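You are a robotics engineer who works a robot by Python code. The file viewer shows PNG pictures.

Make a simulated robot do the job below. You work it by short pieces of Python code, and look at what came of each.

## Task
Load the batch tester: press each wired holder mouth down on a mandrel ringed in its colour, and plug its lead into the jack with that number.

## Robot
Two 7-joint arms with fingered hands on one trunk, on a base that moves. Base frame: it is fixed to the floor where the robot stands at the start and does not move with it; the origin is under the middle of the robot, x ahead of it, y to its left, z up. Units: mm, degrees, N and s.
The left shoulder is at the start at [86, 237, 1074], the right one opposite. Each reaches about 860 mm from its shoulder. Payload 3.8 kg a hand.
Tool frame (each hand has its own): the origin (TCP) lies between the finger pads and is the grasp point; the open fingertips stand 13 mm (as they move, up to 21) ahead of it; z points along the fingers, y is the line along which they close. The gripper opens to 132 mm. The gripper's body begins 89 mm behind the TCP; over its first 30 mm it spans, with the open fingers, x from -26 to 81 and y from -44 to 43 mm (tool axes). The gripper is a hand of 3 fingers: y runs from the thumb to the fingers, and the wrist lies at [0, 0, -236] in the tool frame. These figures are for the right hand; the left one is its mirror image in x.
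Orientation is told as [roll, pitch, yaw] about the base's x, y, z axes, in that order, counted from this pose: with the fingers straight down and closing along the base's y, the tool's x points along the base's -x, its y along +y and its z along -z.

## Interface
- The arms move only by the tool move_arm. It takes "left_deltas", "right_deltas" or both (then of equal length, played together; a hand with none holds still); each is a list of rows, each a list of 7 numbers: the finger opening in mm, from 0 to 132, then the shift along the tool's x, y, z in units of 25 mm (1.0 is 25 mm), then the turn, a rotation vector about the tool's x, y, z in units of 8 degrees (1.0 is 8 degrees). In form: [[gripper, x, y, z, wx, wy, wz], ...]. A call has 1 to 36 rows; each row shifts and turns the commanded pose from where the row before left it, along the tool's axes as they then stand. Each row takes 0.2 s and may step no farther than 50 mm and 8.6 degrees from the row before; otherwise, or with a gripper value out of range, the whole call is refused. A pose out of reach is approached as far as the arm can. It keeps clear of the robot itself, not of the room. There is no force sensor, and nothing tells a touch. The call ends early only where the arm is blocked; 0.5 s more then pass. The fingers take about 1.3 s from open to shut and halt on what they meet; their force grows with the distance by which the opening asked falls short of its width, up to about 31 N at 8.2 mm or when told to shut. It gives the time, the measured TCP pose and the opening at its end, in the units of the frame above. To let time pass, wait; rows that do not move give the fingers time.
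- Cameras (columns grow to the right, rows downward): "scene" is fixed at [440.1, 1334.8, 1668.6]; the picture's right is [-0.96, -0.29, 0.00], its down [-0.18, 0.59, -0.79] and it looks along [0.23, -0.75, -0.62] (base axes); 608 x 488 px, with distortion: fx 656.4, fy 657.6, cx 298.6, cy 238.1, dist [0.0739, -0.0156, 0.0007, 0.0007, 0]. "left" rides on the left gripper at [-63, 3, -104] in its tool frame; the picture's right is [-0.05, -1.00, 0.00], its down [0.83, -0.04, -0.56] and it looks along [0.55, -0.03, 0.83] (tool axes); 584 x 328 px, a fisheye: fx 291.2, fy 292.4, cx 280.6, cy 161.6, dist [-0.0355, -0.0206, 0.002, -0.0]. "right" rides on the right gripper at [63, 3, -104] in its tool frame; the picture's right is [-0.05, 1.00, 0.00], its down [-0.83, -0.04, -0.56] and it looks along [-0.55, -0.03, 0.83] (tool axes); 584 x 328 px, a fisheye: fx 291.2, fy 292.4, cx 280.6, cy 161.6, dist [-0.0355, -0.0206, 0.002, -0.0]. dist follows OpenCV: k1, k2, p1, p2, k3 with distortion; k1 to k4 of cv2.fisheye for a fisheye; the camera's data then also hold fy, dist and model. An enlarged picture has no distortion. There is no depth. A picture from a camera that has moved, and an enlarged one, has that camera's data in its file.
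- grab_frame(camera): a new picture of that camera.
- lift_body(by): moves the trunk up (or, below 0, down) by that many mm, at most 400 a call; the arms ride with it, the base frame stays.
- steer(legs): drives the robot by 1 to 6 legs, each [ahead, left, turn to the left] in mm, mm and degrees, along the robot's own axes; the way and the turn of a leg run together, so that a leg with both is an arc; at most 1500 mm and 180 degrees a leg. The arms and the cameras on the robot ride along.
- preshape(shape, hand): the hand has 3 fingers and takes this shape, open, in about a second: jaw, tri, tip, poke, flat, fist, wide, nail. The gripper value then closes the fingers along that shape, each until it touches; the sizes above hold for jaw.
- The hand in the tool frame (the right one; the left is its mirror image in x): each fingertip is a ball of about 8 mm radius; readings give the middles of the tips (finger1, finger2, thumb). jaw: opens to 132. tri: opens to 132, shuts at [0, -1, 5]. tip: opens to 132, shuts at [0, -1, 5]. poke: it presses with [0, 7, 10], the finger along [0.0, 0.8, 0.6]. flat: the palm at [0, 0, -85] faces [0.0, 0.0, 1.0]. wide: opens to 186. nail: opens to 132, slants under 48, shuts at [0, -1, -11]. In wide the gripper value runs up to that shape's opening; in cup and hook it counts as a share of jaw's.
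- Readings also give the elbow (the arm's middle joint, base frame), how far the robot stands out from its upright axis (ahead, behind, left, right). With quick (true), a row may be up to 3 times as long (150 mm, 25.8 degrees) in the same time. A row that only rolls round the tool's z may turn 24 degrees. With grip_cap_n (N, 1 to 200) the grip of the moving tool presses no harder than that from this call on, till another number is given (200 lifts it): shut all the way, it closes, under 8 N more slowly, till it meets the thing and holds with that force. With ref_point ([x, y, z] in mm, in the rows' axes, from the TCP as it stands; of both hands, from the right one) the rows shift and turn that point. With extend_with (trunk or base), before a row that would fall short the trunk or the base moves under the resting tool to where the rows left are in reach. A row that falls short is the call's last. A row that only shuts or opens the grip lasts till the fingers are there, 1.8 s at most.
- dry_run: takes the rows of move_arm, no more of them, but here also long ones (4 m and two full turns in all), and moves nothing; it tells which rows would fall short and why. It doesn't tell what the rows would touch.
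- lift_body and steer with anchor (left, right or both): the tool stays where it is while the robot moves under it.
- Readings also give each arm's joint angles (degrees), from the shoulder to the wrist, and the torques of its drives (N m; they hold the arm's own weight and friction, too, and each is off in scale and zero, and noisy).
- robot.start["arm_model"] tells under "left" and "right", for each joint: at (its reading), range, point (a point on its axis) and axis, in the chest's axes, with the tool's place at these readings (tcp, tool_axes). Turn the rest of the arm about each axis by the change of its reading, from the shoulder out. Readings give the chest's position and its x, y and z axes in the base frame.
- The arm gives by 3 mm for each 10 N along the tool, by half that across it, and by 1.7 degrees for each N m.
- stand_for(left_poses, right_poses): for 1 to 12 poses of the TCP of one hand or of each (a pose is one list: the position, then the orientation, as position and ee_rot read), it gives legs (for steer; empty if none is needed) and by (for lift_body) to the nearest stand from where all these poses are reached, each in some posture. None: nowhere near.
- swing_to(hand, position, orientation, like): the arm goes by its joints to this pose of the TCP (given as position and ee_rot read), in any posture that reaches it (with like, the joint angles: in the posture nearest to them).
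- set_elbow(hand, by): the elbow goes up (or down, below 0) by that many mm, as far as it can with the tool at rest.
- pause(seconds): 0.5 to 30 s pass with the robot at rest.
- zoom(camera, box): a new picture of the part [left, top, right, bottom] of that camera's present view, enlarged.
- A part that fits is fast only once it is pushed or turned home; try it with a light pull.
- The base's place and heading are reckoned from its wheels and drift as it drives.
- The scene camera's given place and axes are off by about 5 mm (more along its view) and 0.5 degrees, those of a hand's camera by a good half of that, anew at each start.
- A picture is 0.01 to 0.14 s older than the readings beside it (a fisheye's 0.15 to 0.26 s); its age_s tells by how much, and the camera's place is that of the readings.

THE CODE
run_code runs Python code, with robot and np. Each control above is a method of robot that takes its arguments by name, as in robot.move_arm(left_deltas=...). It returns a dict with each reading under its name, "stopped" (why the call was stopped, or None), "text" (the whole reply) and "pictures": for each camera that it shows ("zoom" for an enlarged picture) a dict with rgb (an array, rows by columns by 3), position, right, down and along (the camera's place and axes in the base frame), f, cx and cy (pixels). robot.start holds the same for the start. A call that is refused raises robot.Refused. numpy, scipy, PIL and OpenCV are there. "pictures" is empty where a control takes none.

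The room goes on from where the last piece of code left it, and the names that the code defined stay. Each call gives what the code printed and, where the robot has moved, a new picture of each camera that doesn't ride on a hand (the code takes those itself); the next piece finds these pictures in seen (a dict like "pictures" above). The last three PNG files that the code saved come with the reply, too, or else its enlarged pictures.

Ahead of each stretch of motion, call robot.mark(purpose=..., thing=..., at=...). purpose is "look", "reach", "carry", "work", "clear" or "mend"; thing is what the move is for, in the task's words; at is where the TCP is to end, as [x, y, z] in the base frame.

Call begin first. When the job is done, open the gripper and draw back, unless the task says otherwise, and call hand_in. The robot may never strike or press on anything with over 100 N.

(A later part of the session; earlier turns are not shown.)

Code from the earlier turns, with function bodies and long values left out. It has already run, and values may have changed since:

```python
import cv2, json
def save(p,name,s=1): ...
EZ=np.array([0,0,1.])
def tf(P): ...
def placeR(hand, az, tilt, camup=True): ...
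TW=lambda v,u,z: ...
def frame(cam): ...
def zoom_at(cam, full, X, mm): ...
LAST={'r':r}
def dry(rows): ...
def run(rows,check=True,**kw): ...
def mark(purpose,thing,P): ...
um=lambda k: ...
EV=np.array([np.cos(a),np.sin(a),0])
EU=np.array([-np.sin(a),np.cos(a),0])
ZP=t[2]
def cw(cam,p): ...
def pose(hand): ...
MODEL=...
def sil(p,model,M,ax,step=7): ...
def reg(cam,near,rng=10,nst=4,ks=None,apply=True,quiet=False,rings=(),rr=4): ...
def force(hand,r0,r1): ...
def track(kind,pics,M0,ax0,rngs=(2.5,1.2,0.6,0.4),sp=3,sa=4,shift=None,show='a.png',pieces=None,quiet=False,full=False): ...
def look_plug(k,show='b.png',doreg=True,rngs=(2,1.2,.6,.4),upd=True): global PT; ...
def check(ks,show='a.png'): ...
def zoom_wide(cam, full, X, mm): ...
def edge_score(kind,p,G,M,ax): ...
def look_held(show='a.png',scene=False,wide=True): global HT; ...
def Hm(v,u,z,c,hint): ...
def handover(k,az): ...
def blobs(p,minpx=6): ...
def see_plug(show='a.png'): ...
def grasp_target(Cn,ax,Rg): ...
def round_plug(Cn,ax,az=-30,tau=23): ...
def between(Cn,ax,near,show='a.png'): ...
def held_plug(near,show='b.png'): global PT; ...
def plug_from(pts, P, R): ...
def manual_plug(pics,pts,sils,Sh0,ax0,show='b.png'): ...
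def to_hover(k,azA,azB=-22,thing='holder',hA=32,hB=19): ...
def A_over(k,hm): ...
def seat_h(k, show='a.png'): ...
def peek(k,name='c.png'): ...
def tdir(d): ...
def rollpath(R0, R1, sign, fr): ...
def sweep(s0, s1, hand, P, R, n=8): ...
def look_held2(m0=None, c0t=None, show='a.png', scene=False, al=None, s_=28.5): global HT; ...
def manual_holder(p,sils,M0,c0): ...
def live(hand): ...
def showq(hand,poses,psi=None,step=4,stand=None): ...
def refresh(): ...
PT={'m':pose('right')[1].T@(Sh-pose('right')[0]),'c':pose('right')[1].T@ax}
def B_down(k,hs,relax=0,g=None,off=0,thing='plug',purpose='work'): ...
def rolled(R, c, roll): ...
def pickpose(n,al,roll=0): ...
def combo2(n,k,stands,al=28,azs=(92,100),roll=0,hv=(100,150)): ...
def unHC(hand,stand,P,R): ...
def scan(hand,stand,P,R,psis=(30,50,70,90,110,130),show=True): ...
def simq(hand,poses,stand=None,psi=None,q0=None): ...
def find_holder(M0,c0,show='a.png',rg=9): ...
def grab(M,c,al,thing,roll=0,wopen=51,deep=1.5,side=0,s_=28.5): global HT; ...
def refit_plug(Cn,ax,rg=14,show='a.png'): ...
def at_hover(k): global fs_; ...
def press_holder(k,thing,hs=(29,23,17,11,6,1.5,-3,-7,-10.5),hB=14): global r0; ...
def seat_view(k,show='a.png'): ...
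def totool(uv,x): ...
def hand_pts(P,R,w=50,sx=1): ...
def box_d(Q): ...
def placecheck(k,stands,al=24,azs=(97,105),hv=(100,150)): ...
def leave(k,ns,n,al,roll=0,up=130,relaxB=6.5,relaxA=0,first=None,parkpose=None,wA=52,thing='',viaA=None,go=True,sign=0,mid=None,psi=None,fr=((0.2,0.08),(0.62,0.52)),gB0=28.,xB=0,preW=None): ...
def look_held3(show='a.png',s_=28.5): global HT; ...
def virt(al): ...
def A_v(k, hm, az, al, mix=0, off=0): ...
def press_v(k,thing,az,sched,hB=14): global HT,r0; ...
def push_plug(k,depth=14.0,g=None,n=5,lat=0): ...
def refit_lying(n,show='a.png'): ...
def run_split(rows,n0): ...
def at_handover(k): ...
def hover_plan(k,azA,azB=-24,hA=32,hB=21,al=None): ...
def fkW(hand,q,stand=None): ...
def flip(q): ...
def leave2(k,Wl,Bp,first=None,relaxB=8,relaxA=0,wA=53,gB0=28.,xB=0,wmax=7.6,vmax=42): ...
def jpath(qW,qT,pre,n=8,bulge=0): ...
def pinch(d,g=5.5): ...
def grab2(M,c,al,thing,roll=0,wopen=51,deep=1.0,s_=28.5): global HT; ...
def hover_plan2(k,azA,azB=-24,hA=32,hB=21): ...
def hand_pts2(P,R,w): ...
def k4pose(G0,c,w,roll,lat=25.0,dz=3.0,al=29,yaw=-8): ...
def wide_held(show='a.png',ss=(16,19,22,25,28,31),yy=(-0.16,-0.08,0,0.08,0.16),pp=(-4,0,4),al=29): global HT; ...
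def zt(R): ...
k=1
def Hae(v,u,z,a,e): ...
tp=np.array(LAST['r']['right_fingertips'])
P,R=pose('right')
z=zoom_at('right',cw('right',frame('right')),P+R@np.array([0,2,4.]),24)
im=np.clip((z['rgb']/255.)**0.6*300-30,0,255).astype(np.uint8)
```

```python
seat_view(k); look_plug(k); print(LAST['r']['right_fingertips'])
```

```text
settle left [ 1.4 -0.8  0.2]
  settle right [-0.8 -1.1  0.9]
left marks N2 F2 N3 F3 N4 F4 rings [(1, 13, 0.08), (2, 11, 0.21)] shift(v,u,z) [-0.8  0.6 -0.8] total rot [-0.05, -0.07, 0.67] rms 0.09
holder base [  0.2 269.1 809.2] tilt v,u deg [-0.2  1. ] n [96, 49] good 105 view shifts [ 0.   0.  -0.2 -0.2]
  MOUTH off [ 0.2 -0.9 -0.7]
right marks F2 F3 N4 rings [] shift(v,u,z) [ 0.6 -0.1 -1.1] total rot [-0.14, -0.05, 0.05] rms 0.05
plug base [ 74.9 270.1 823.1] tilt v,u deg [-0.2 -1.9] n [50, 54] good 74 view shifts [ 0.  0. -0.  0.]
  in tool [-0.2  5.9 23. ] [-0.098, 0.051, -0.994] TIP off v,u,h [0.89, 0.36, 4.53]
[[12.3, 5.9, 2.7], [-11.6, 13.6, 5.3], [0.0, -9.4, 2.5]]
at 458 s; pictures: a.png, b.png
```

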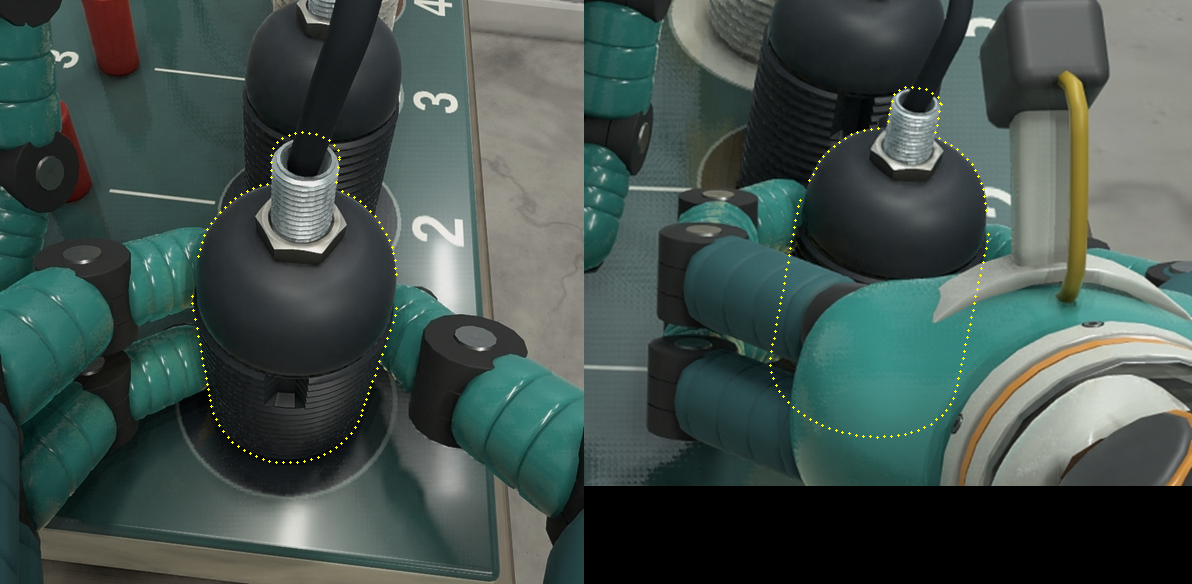

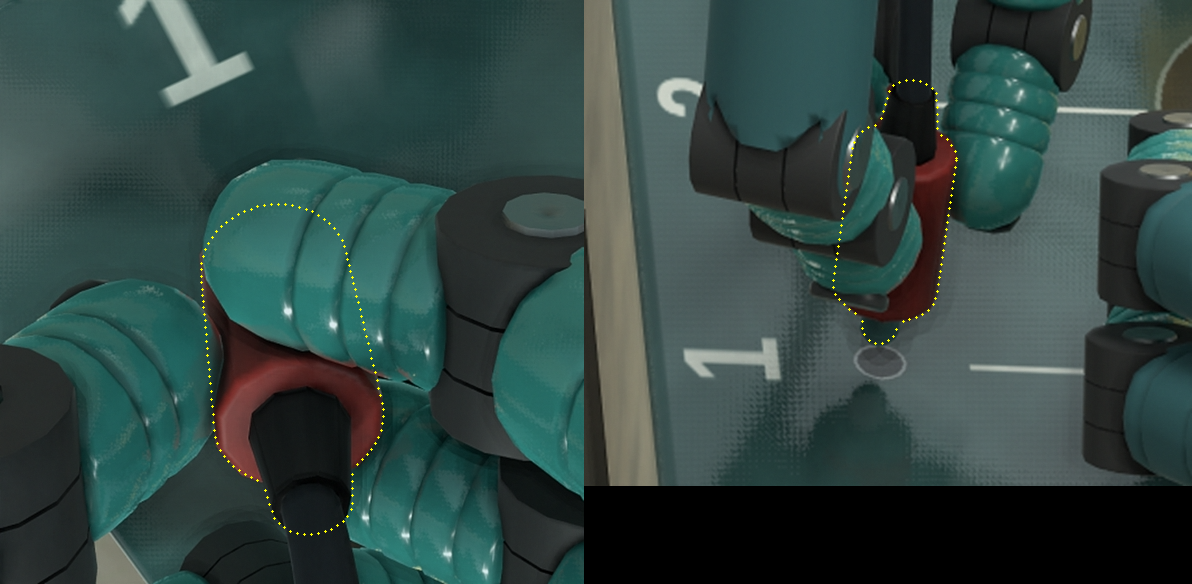

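```python
r0=LAST['r']; r=B_down(k,(11.8,10.5,8,5),thing='plug into jack 1',off=EV*0.2); print(force('right',r0,r)[0],r['right_fingertips']); peek(k)
```

```text
rows 4
t 458.9 stopped None stand [-373.   513.    -4.7] trunk [-375.0, 107.0]
  left [  0.7 272.5 838.6] w 31.6 q [ 98.  34. -83. 111.  31. -25. 137.] swivel 87 elbow [ 41. 764. 993.]
  right [ 78.3 276.4 839.7] w 8.2 q [117.  70. -92. 105. -76.  80. -14.] swivel 106 elbow [ -79.   48. 1141.]
[-0.9  1.5 -2.9] [[12.3, 5.9, 2.7], [-11.9, 12.8, 5.1], [0.3, -8.6, 2.5]]
at 459 s; pictures: scene, c.png
```

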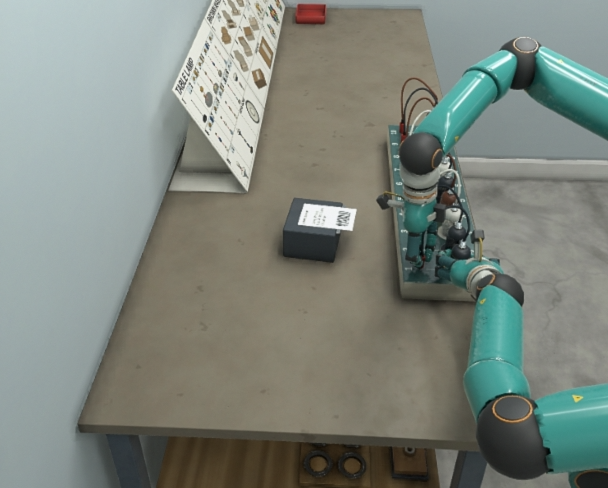

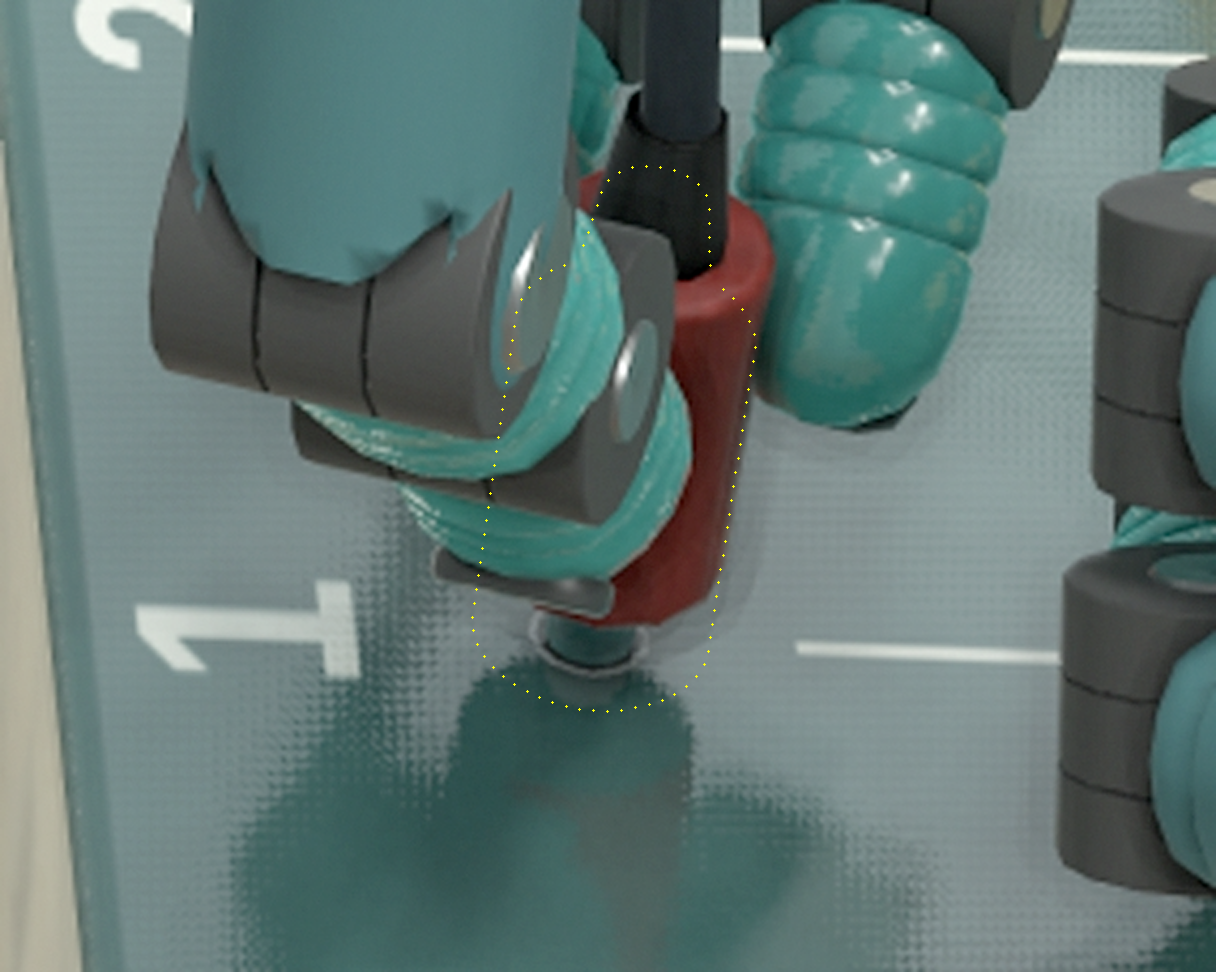

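```python
r=push_plug(k,depth=14.5,g=2.2,lat=-EV*0.8-EU*0.6)
```

```text
rows 6
t 460.6 stopped None stand [-373.   513.    -4.7] trunk [-375.0, 107.0]
  left [  0.6 272.5 838.7] w 31.6 q [ 98.  34. -83. 111.  31. -25. 137.] swivel 87 elbow [ 41. 761. 991.]
  right [ 79.6 276.2 828.6] w 6.5 q [116.  70. -92. 105. -77.  79. -14.] swivel 107 elbow [ -73.   52. 1139.]
force [  1.6   1.7 -12.6] [[11.7, 3.2, 2.0], [-11.9, 12.8, 5.1], [0.1, -7.6, 1.3]]
at 461 s; pictures: scene, c.png
```

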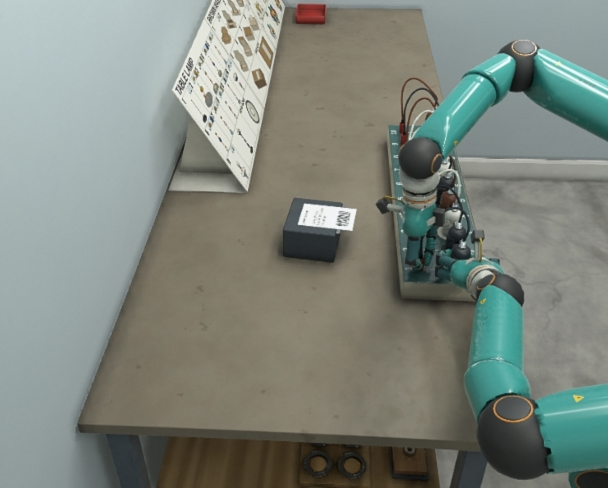

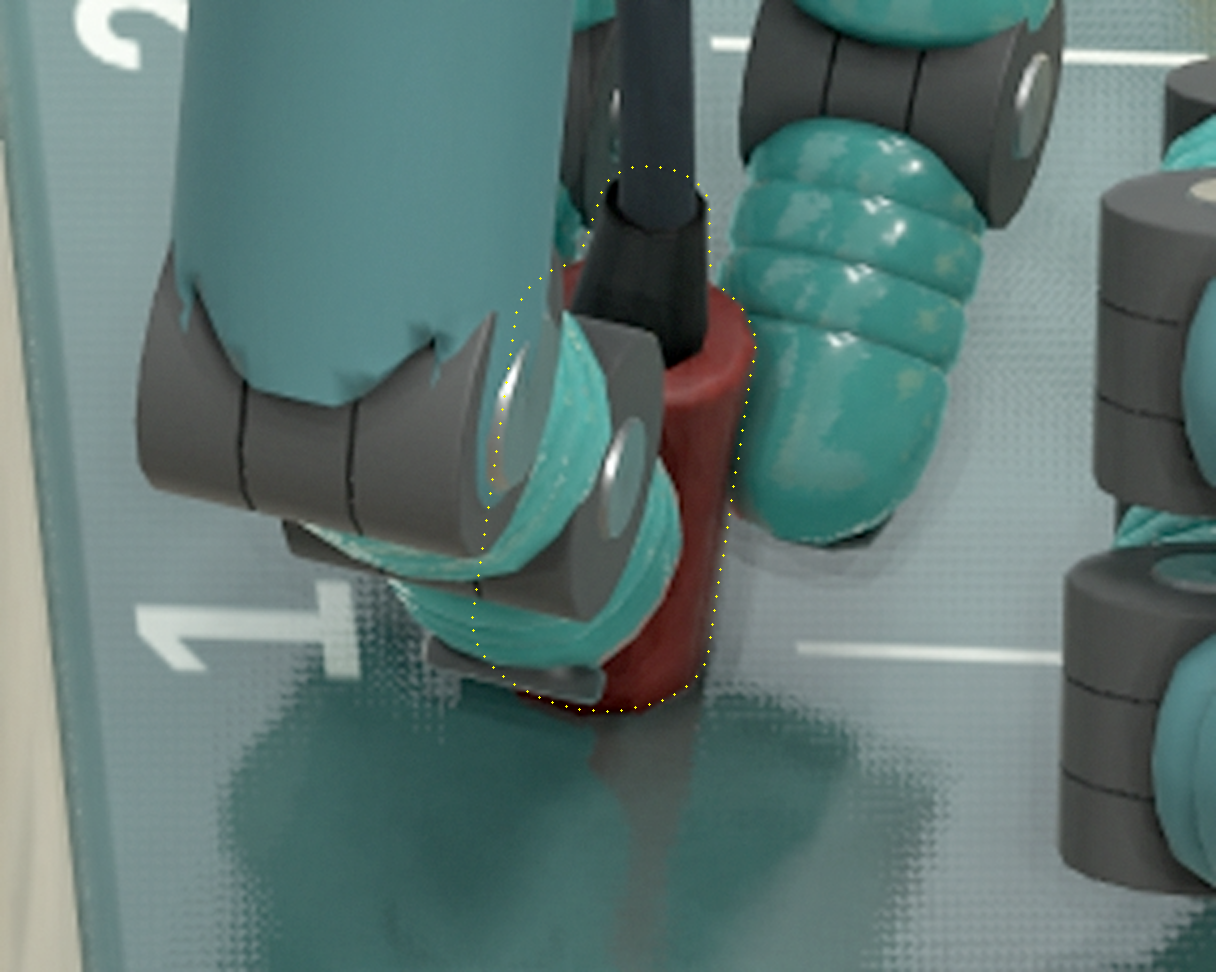

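```python
Pl,Rl=pose('left')
Wl=[(Pl-Rl[:,2]*55+EZ*4,Rl),(Pl-Rl[:,2]*115+EU*25+EZ*55+EV*15,Rl)]
rows,poses=leave2(k,Wl,Bp=(TW(170,um(k)-45,1045),placeR('right',-32,15,False)),relaxB=5.3,wA=70,xB=1.5,vmax=22)
ok=dry(rows); print(len(rows['left']),ok); showq('left',poses['left'],step=3); showq('right',poses['right'],step=3)
if ok:
    mark('clear','black wired holder and its plug',Wl[-1][0]); r=run(rows)
```

```text
15 True
0 [98, 35, -83, 113, 30, -26, 138, 1, 45, 770, 993] [0, 278, 842]
3 [96, 44, -79, 122, 36, -28, 133, 1, 40, 821, 1008] [-2, 326, 873]
6 [96, 54, -72, 129, 50, -29, 124, 1, 28, 867, 1029] [2, 369, 913]
9 [95, 60, -67, 132, 62, -30, 115, 1, 14, 900, 1046] [6, 400, 944]
9 [95, 60, -67, 132, 62, -30, 115, 1, 14, 900, 1046] [6, 400, 944]
0 [117, 70, -92, 105, -77, 79, -14, 1, -74, 51, 1141] [85, 275, 834]
3 [123, 68, -93, 93, -71, 85, -21, 1, -65, 69, 1165] [126, 269, 889]
6 [130, 66, -94, 81, -63, 93, -27, 1, -63, 85, 1192] [146, 261, 956]
9 [135, 63, -97, 65, -56, 103, -33, 1, -59, 103, 1213] [161, 239, 1021]
11 [137, 60, -98, 55, -54, 108, -37, 1, -53, 116, 1218] [170, 225, 1045]
rows 15
t 464.6 stopped None stand [-373.   513.    -4.7] trunk [-375.0, 107.0]
  left [  6.1 399.4 942.3] w 68.4 q [115.  64. -88. 132.  48. -16. 135.] swivel 103 elbow [  13.  891. 1121.]
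  right [ 171.3  226.1 1043.9] w 41.8 q [133.  58. -88.  51. -61. 113. -37.] swivel 99 elbow [ -45.  122. 1198.]
at 465 s; pictures: scene
```

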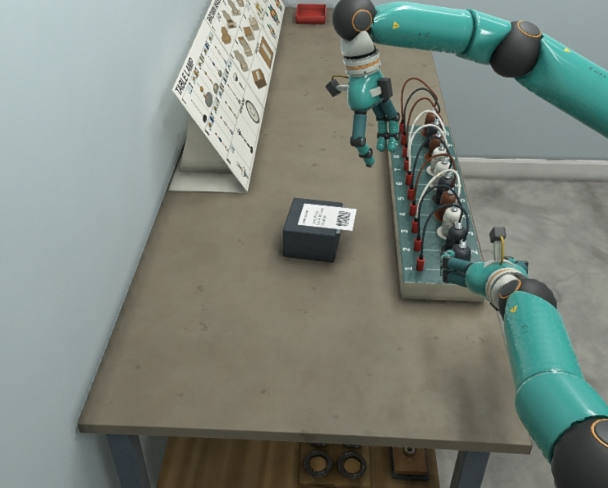

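```python
check([1,2])
```

```text
at 465 s; pictures: a.png
```

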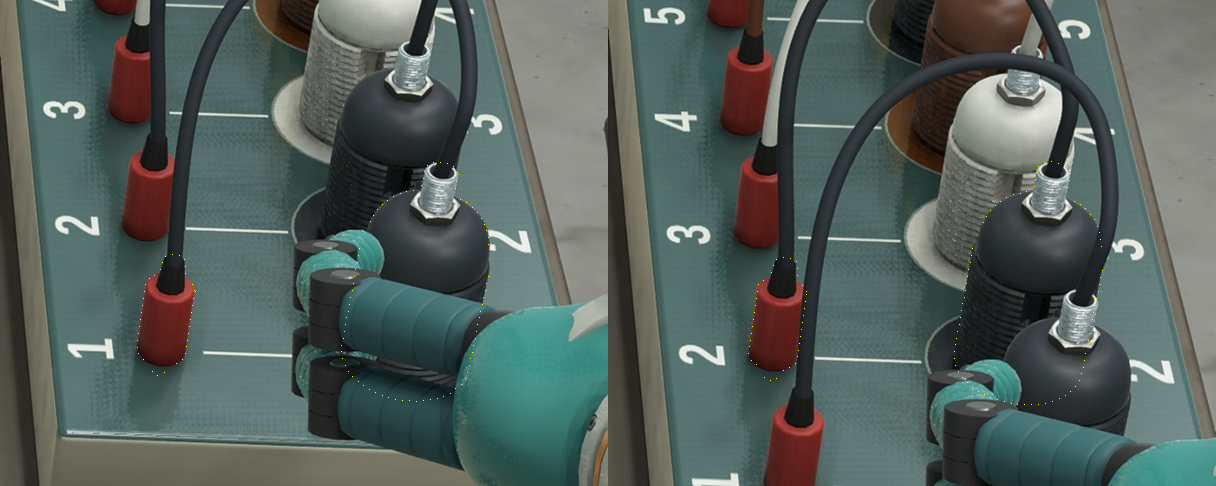

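```python
refresh(); reg('scene',um(3),rng=3,nst=5); fs_=cw('scene',frame('scene'))
def tile(cam,f,kind,k,zc,half,sz=300):
    X=TW(0 if kind=='holder' else 74,um(k),ZP-0.35); z=cw(cam,zoom_at(cam,f,X+EZ*zc,half)); im=np.clip((z['rgb']/255.)**0.7*290-20,0,255).astype(np.uint8)
    for Xs,q,n,pi in sil(z,MODEL[kind],X,EZ):
        cv2.circle(im,(int(round(q[0])),int(round(q[1]))),1,(255,255,0),-1)
    h,w=im.shape[:2]; s=min(h,w); im=im[(h-s)//2:(h+s)//2,(w-s)//2:(w+s)//2]; im=cv2.resize(im,(sz,sz),interpolation=cv2.INTER_AREA); cv2.putText(im,str(k),(4,22),0,0.8,(255,0,255),2); return im
T=[tile('scene',fs_,'holder',k_,52,38) for k_ in range(1,11)]; save(np.vstack([np.hstack(T[:5]),np.hstack(T[5:])]),'a.png')
T=[tile('scene',fs_,'plug',k_,15,28) for k_ in range(1,11)]; save(np.vstack([np.hstack(T[:5]),np.hstack(T[5:])]),'b.png')
fr=frame('right'); fl_=frame('left'); save(np.vstack([fr['rgb'],fl_['rgb']]),'c.png',2)
```

```text
settle left [ 3.3  1.3 -0.1]
  settle right [ 1.  -1.4  1.1]
scene marks F3 F2 N1 F5 F7 rings [] shift(v,u,z) [ 2.8 -1.1  0.1] total rot [0.02, 0.06, -0.03] rms 0.04
at 465 s; pictures: a.png, b.png, c.png
```

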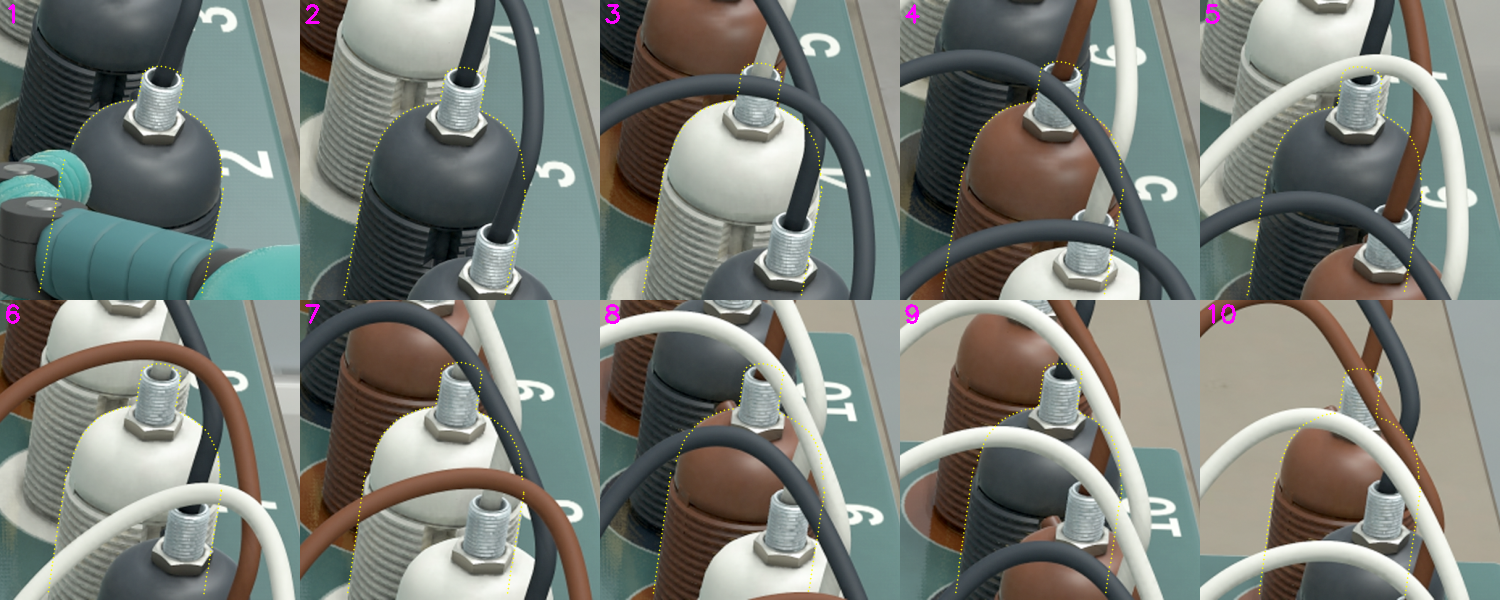

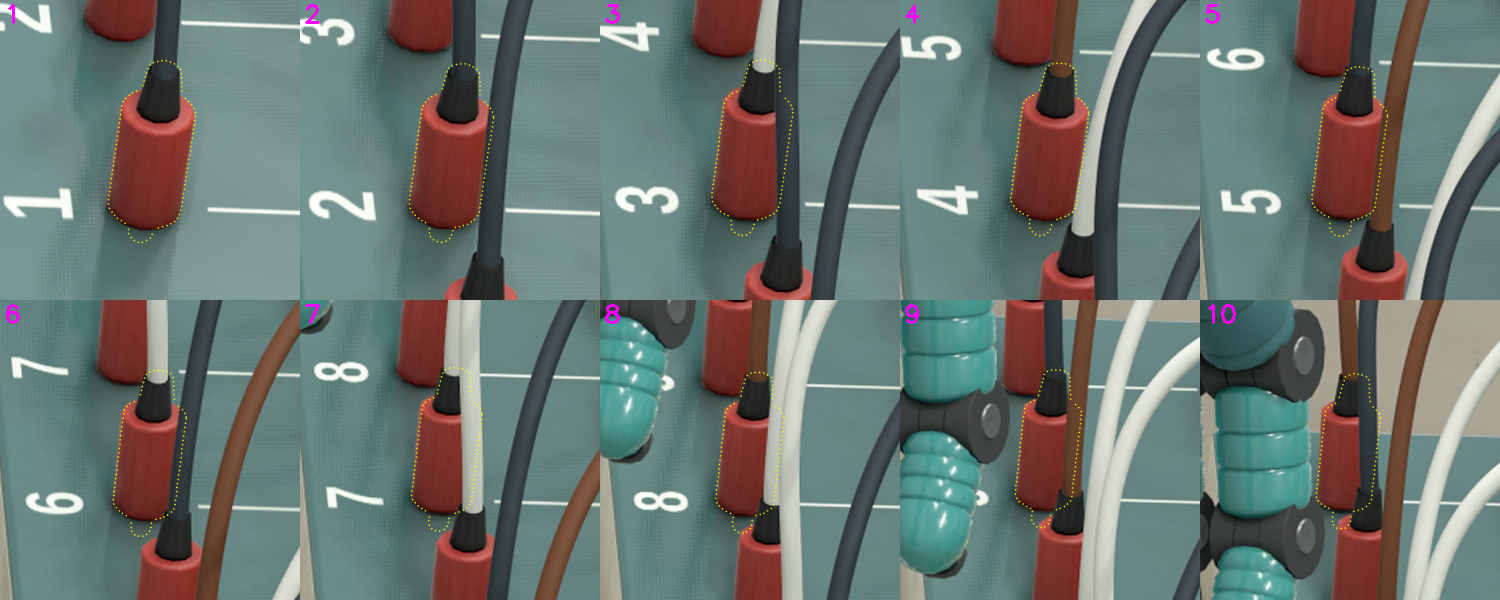

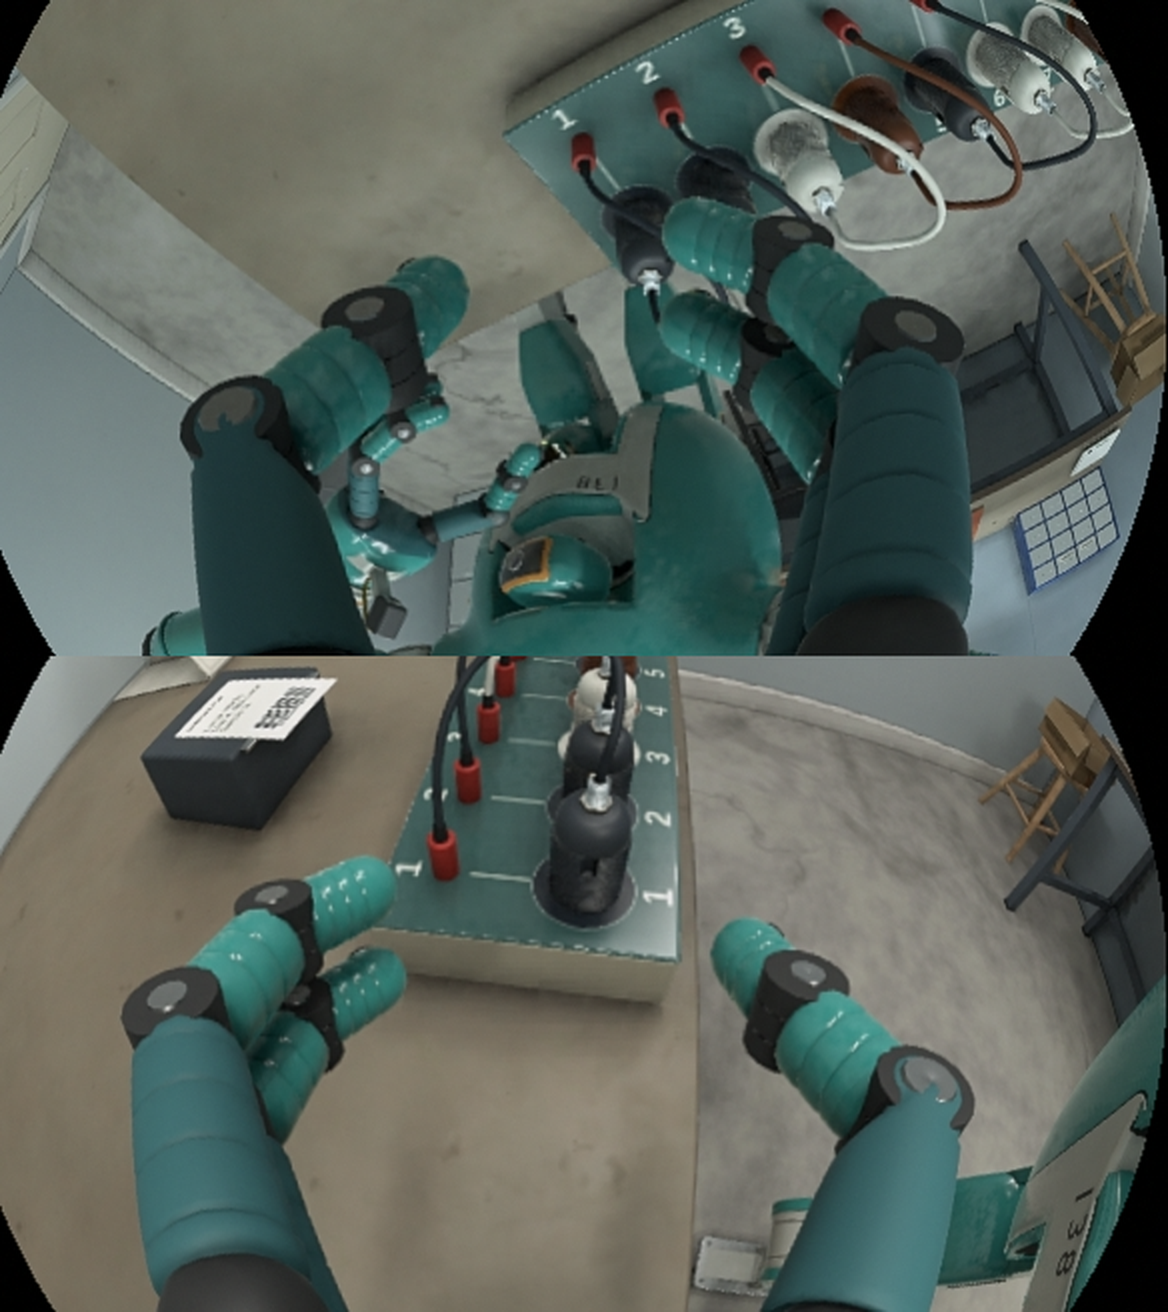

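```python
reg('right',um(3),rng=5); fr=cw('right',frame('right'))
ims=[]
for k_ in (3,4,5,6):
    X=TW(0,um(k_),ZP-0.3); pics=[cw('right',zoom_at('right',fr,X+EZ*30,55)),cw('scene',zoom_at('scene',fs_,X+EZ*36,50))]
    Mk,ck=track('holder',pics,X,EZ,rngs=(1.5,1,.6,.4),shift=[0.3,0.2],show=None); print(k_,tf(Mk)-[0,um(k_),ZP],'top',tf(Mk+ck*74)-[0,um(k_),ZP+74])
    z=cw('right',zoom_at('right',fr,X+EZ*12,36)); im=np.clip((z['rgb']/255.)**0.6*300-25,0,255).astype(np.uint8)
    for Xs,q,n,pi in sil(z,MODEL['holder'],X,EZ,step=10): cv2.circle(im,(int(round(q[0])),int(round(q[1]))),1,(255,255,0),-1)
    ims.append(im)
save(np.vstack([np.hstack(ims[:2]),np.hstack(ims[2:])]),'a.png')
ims=[]
for k_ in (3,4,5):
    X=TW(0,um(k_),ZP-0.3); z=cw('scene',zoom_at('scene',fs_,X+EZ*10+EV*14,26)); im=np.clip((z['rgb']/255.)**0.6*300-25,0,255).astype(np.uint8)
    for Xs,q,n,pi in sil(z,MODEL['holder'],X,EZ,step=10): cv2.circle(im,(int(round(q[0])),int(round(q[1]))),1,(255,255,0),-1)
    ims.append(im)
save(np.hstack(ims),'b.png')
```

```text
right marks F3 F4 F1 F6 rings [] shift(v,u,z) [-0.6 -0.3 -1.1] total rot [-0.1, -0.07, 0.26] rms 0.05
holder base [ -1.  149.7 809.5] tilt v,u deg [1.4 0.2] n [84, 89] good 120 view shifts [ 0.1  0.1 -0.1 -0. ]
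3 [-1.  -0.3 -0.4] top [ 0.9 -0.1 -0.4]
holder base [ -0.2  89.8 809.5] tilt v,u deg [0.3 0.1] n [77, 86] good 120 view shifts [-0.1 -0.  -0.  -0.1]
4 [-0.2 -0.2 -0.4] top [ 0.2 -0.1 -0.4]
holder base [ -1.3  29.  809.2] tilt v,u deg [1.8 1.5] n [60, 92] good 73 view shifts [ 0.   0.1 -0.1 -0.1]
5 [-1.3 -1.  -0.7] top [ 1.   0.9 -0.8]
holder base [  0.1 -29.3 809.8] tilt v,u deg [-0.2 -0.6] n [33, 96] good 78 view shifts [-0.2 -0.2  0.1 -0.1]
6 [ 0.1  0.7 -0.1] top [-0.1 -0.2 -0.2]
at 465 s; pictures: a.png, b.png
```

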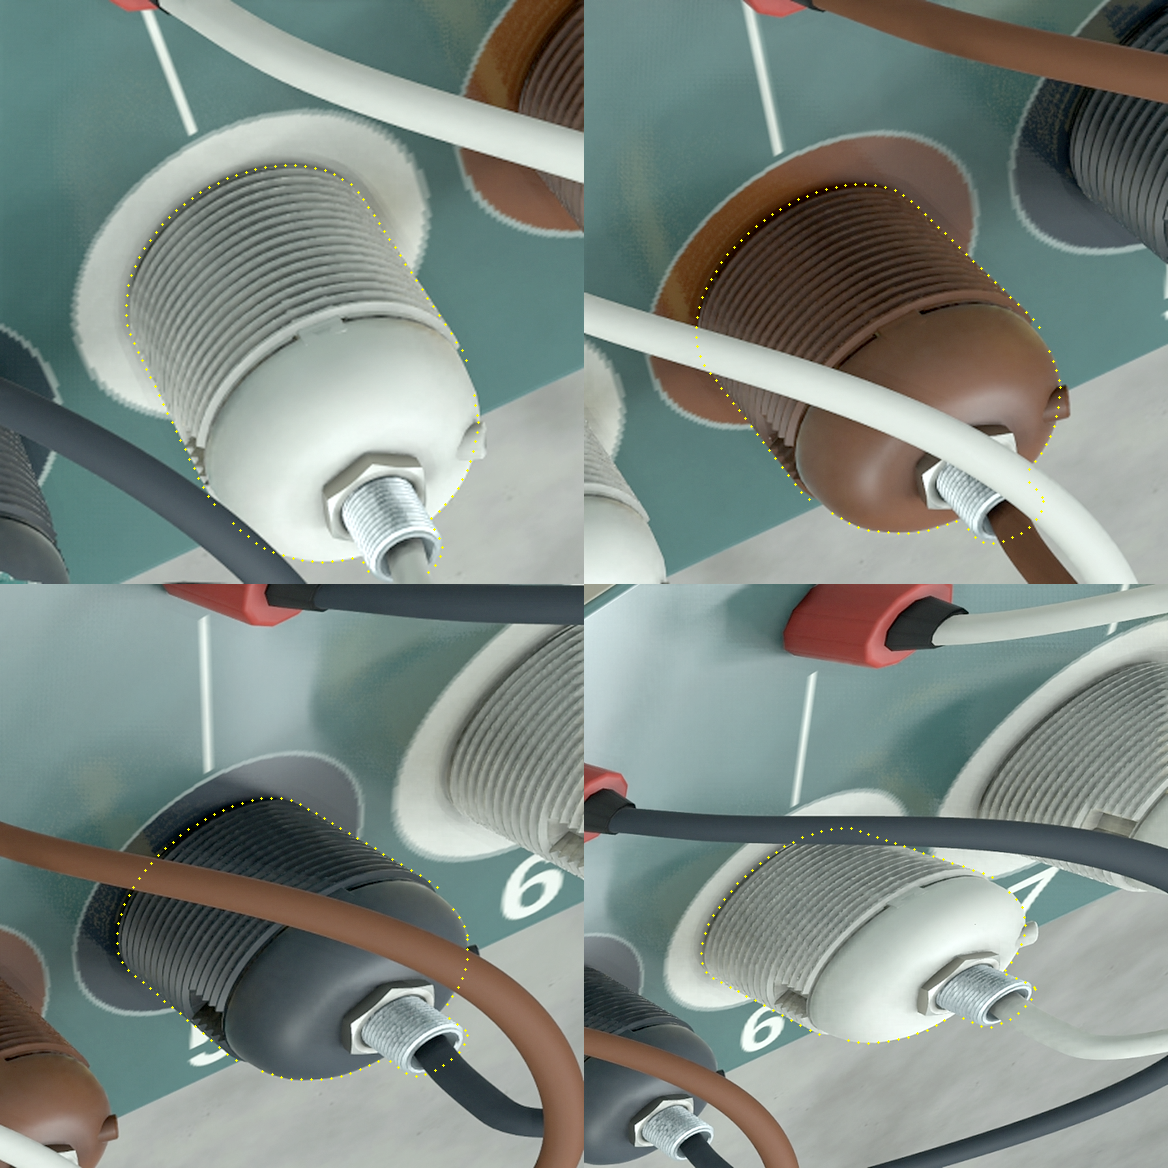

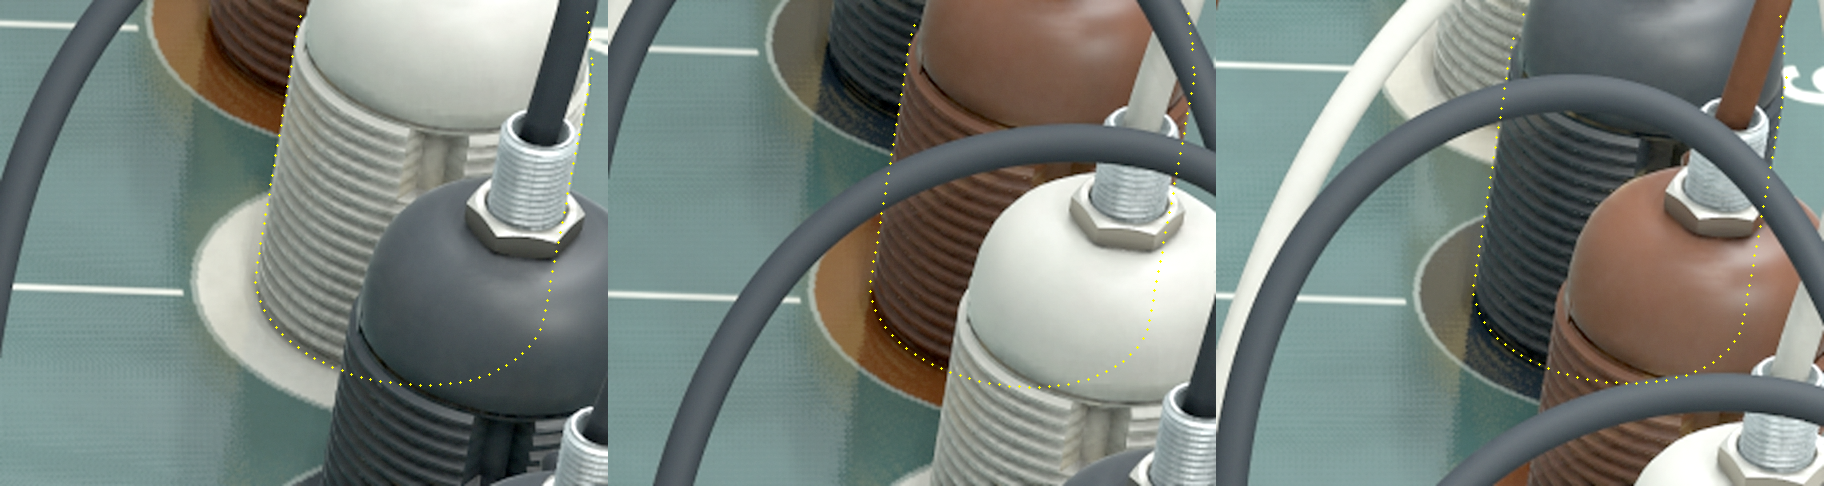

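```python
z=zoom_at('scene',fs_,TW(25,um(8),ZP+25),95); im=np.clip((z['rgb']/255.)**0.7*290-20,0,255).astype(np.uint8); save(im,'a.png',2)
s0=robot.start['pictures']['scene']['rgb']; s1=frame('scene')['rgb']; save(np.hstack([s0,s1]),'b.png')
print(LAST['r']['left_gripper_width'],LAST['r']['right_gripper_width'])
```

```text
68.4 41.8
at 465 s; pictures: a.png, b.png
```

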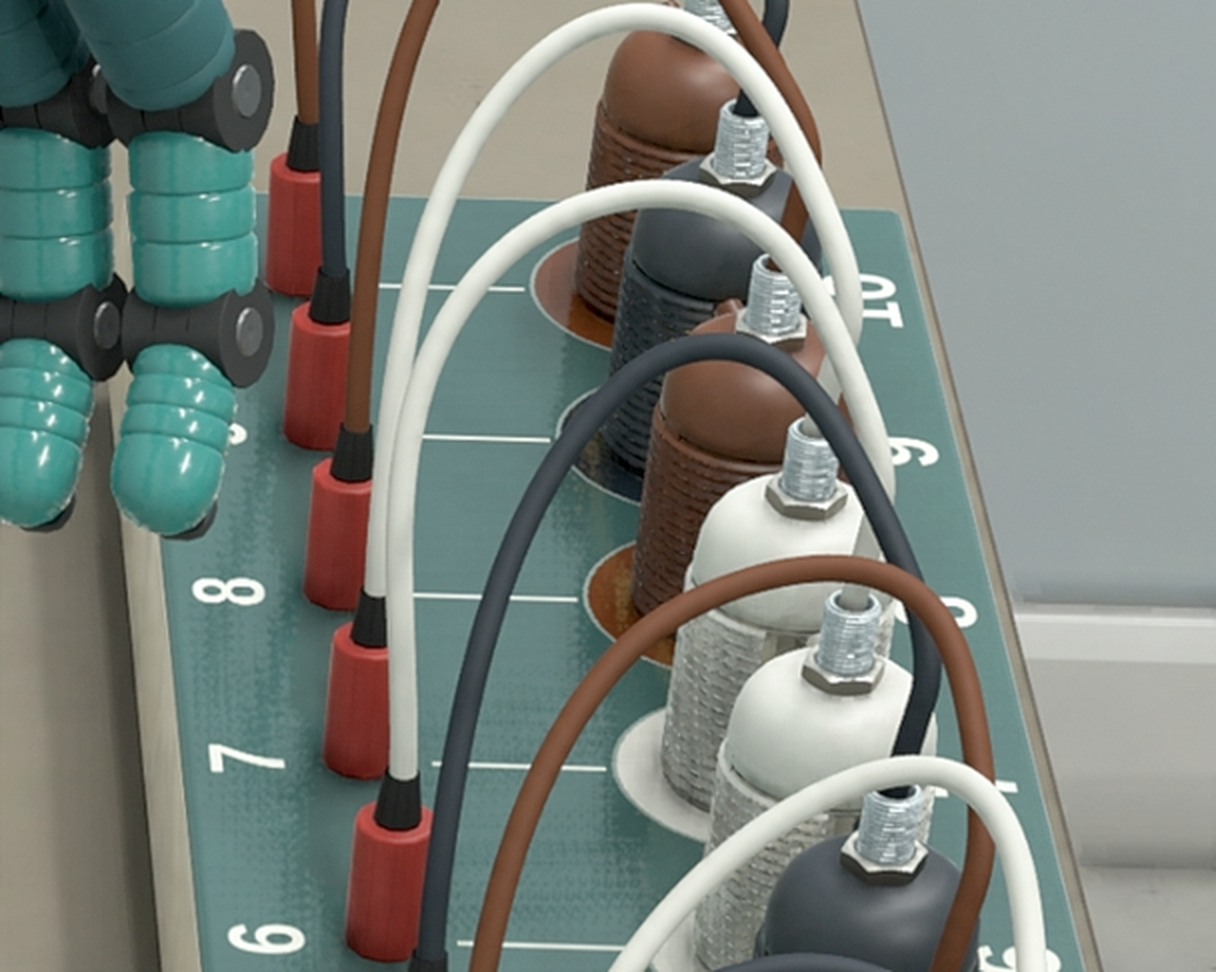

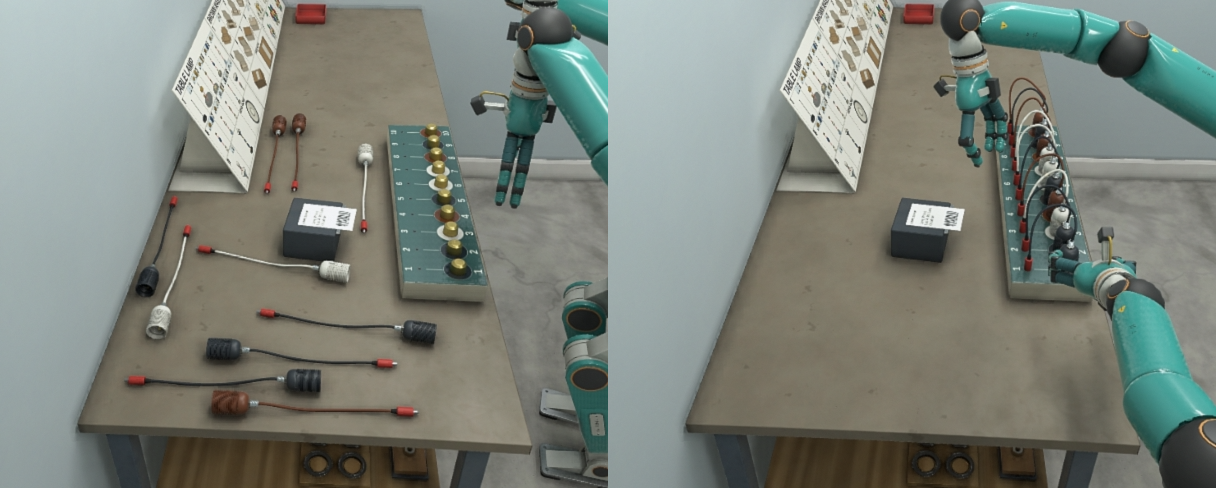

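Request:
hand_in()

```text
Handed in.
```

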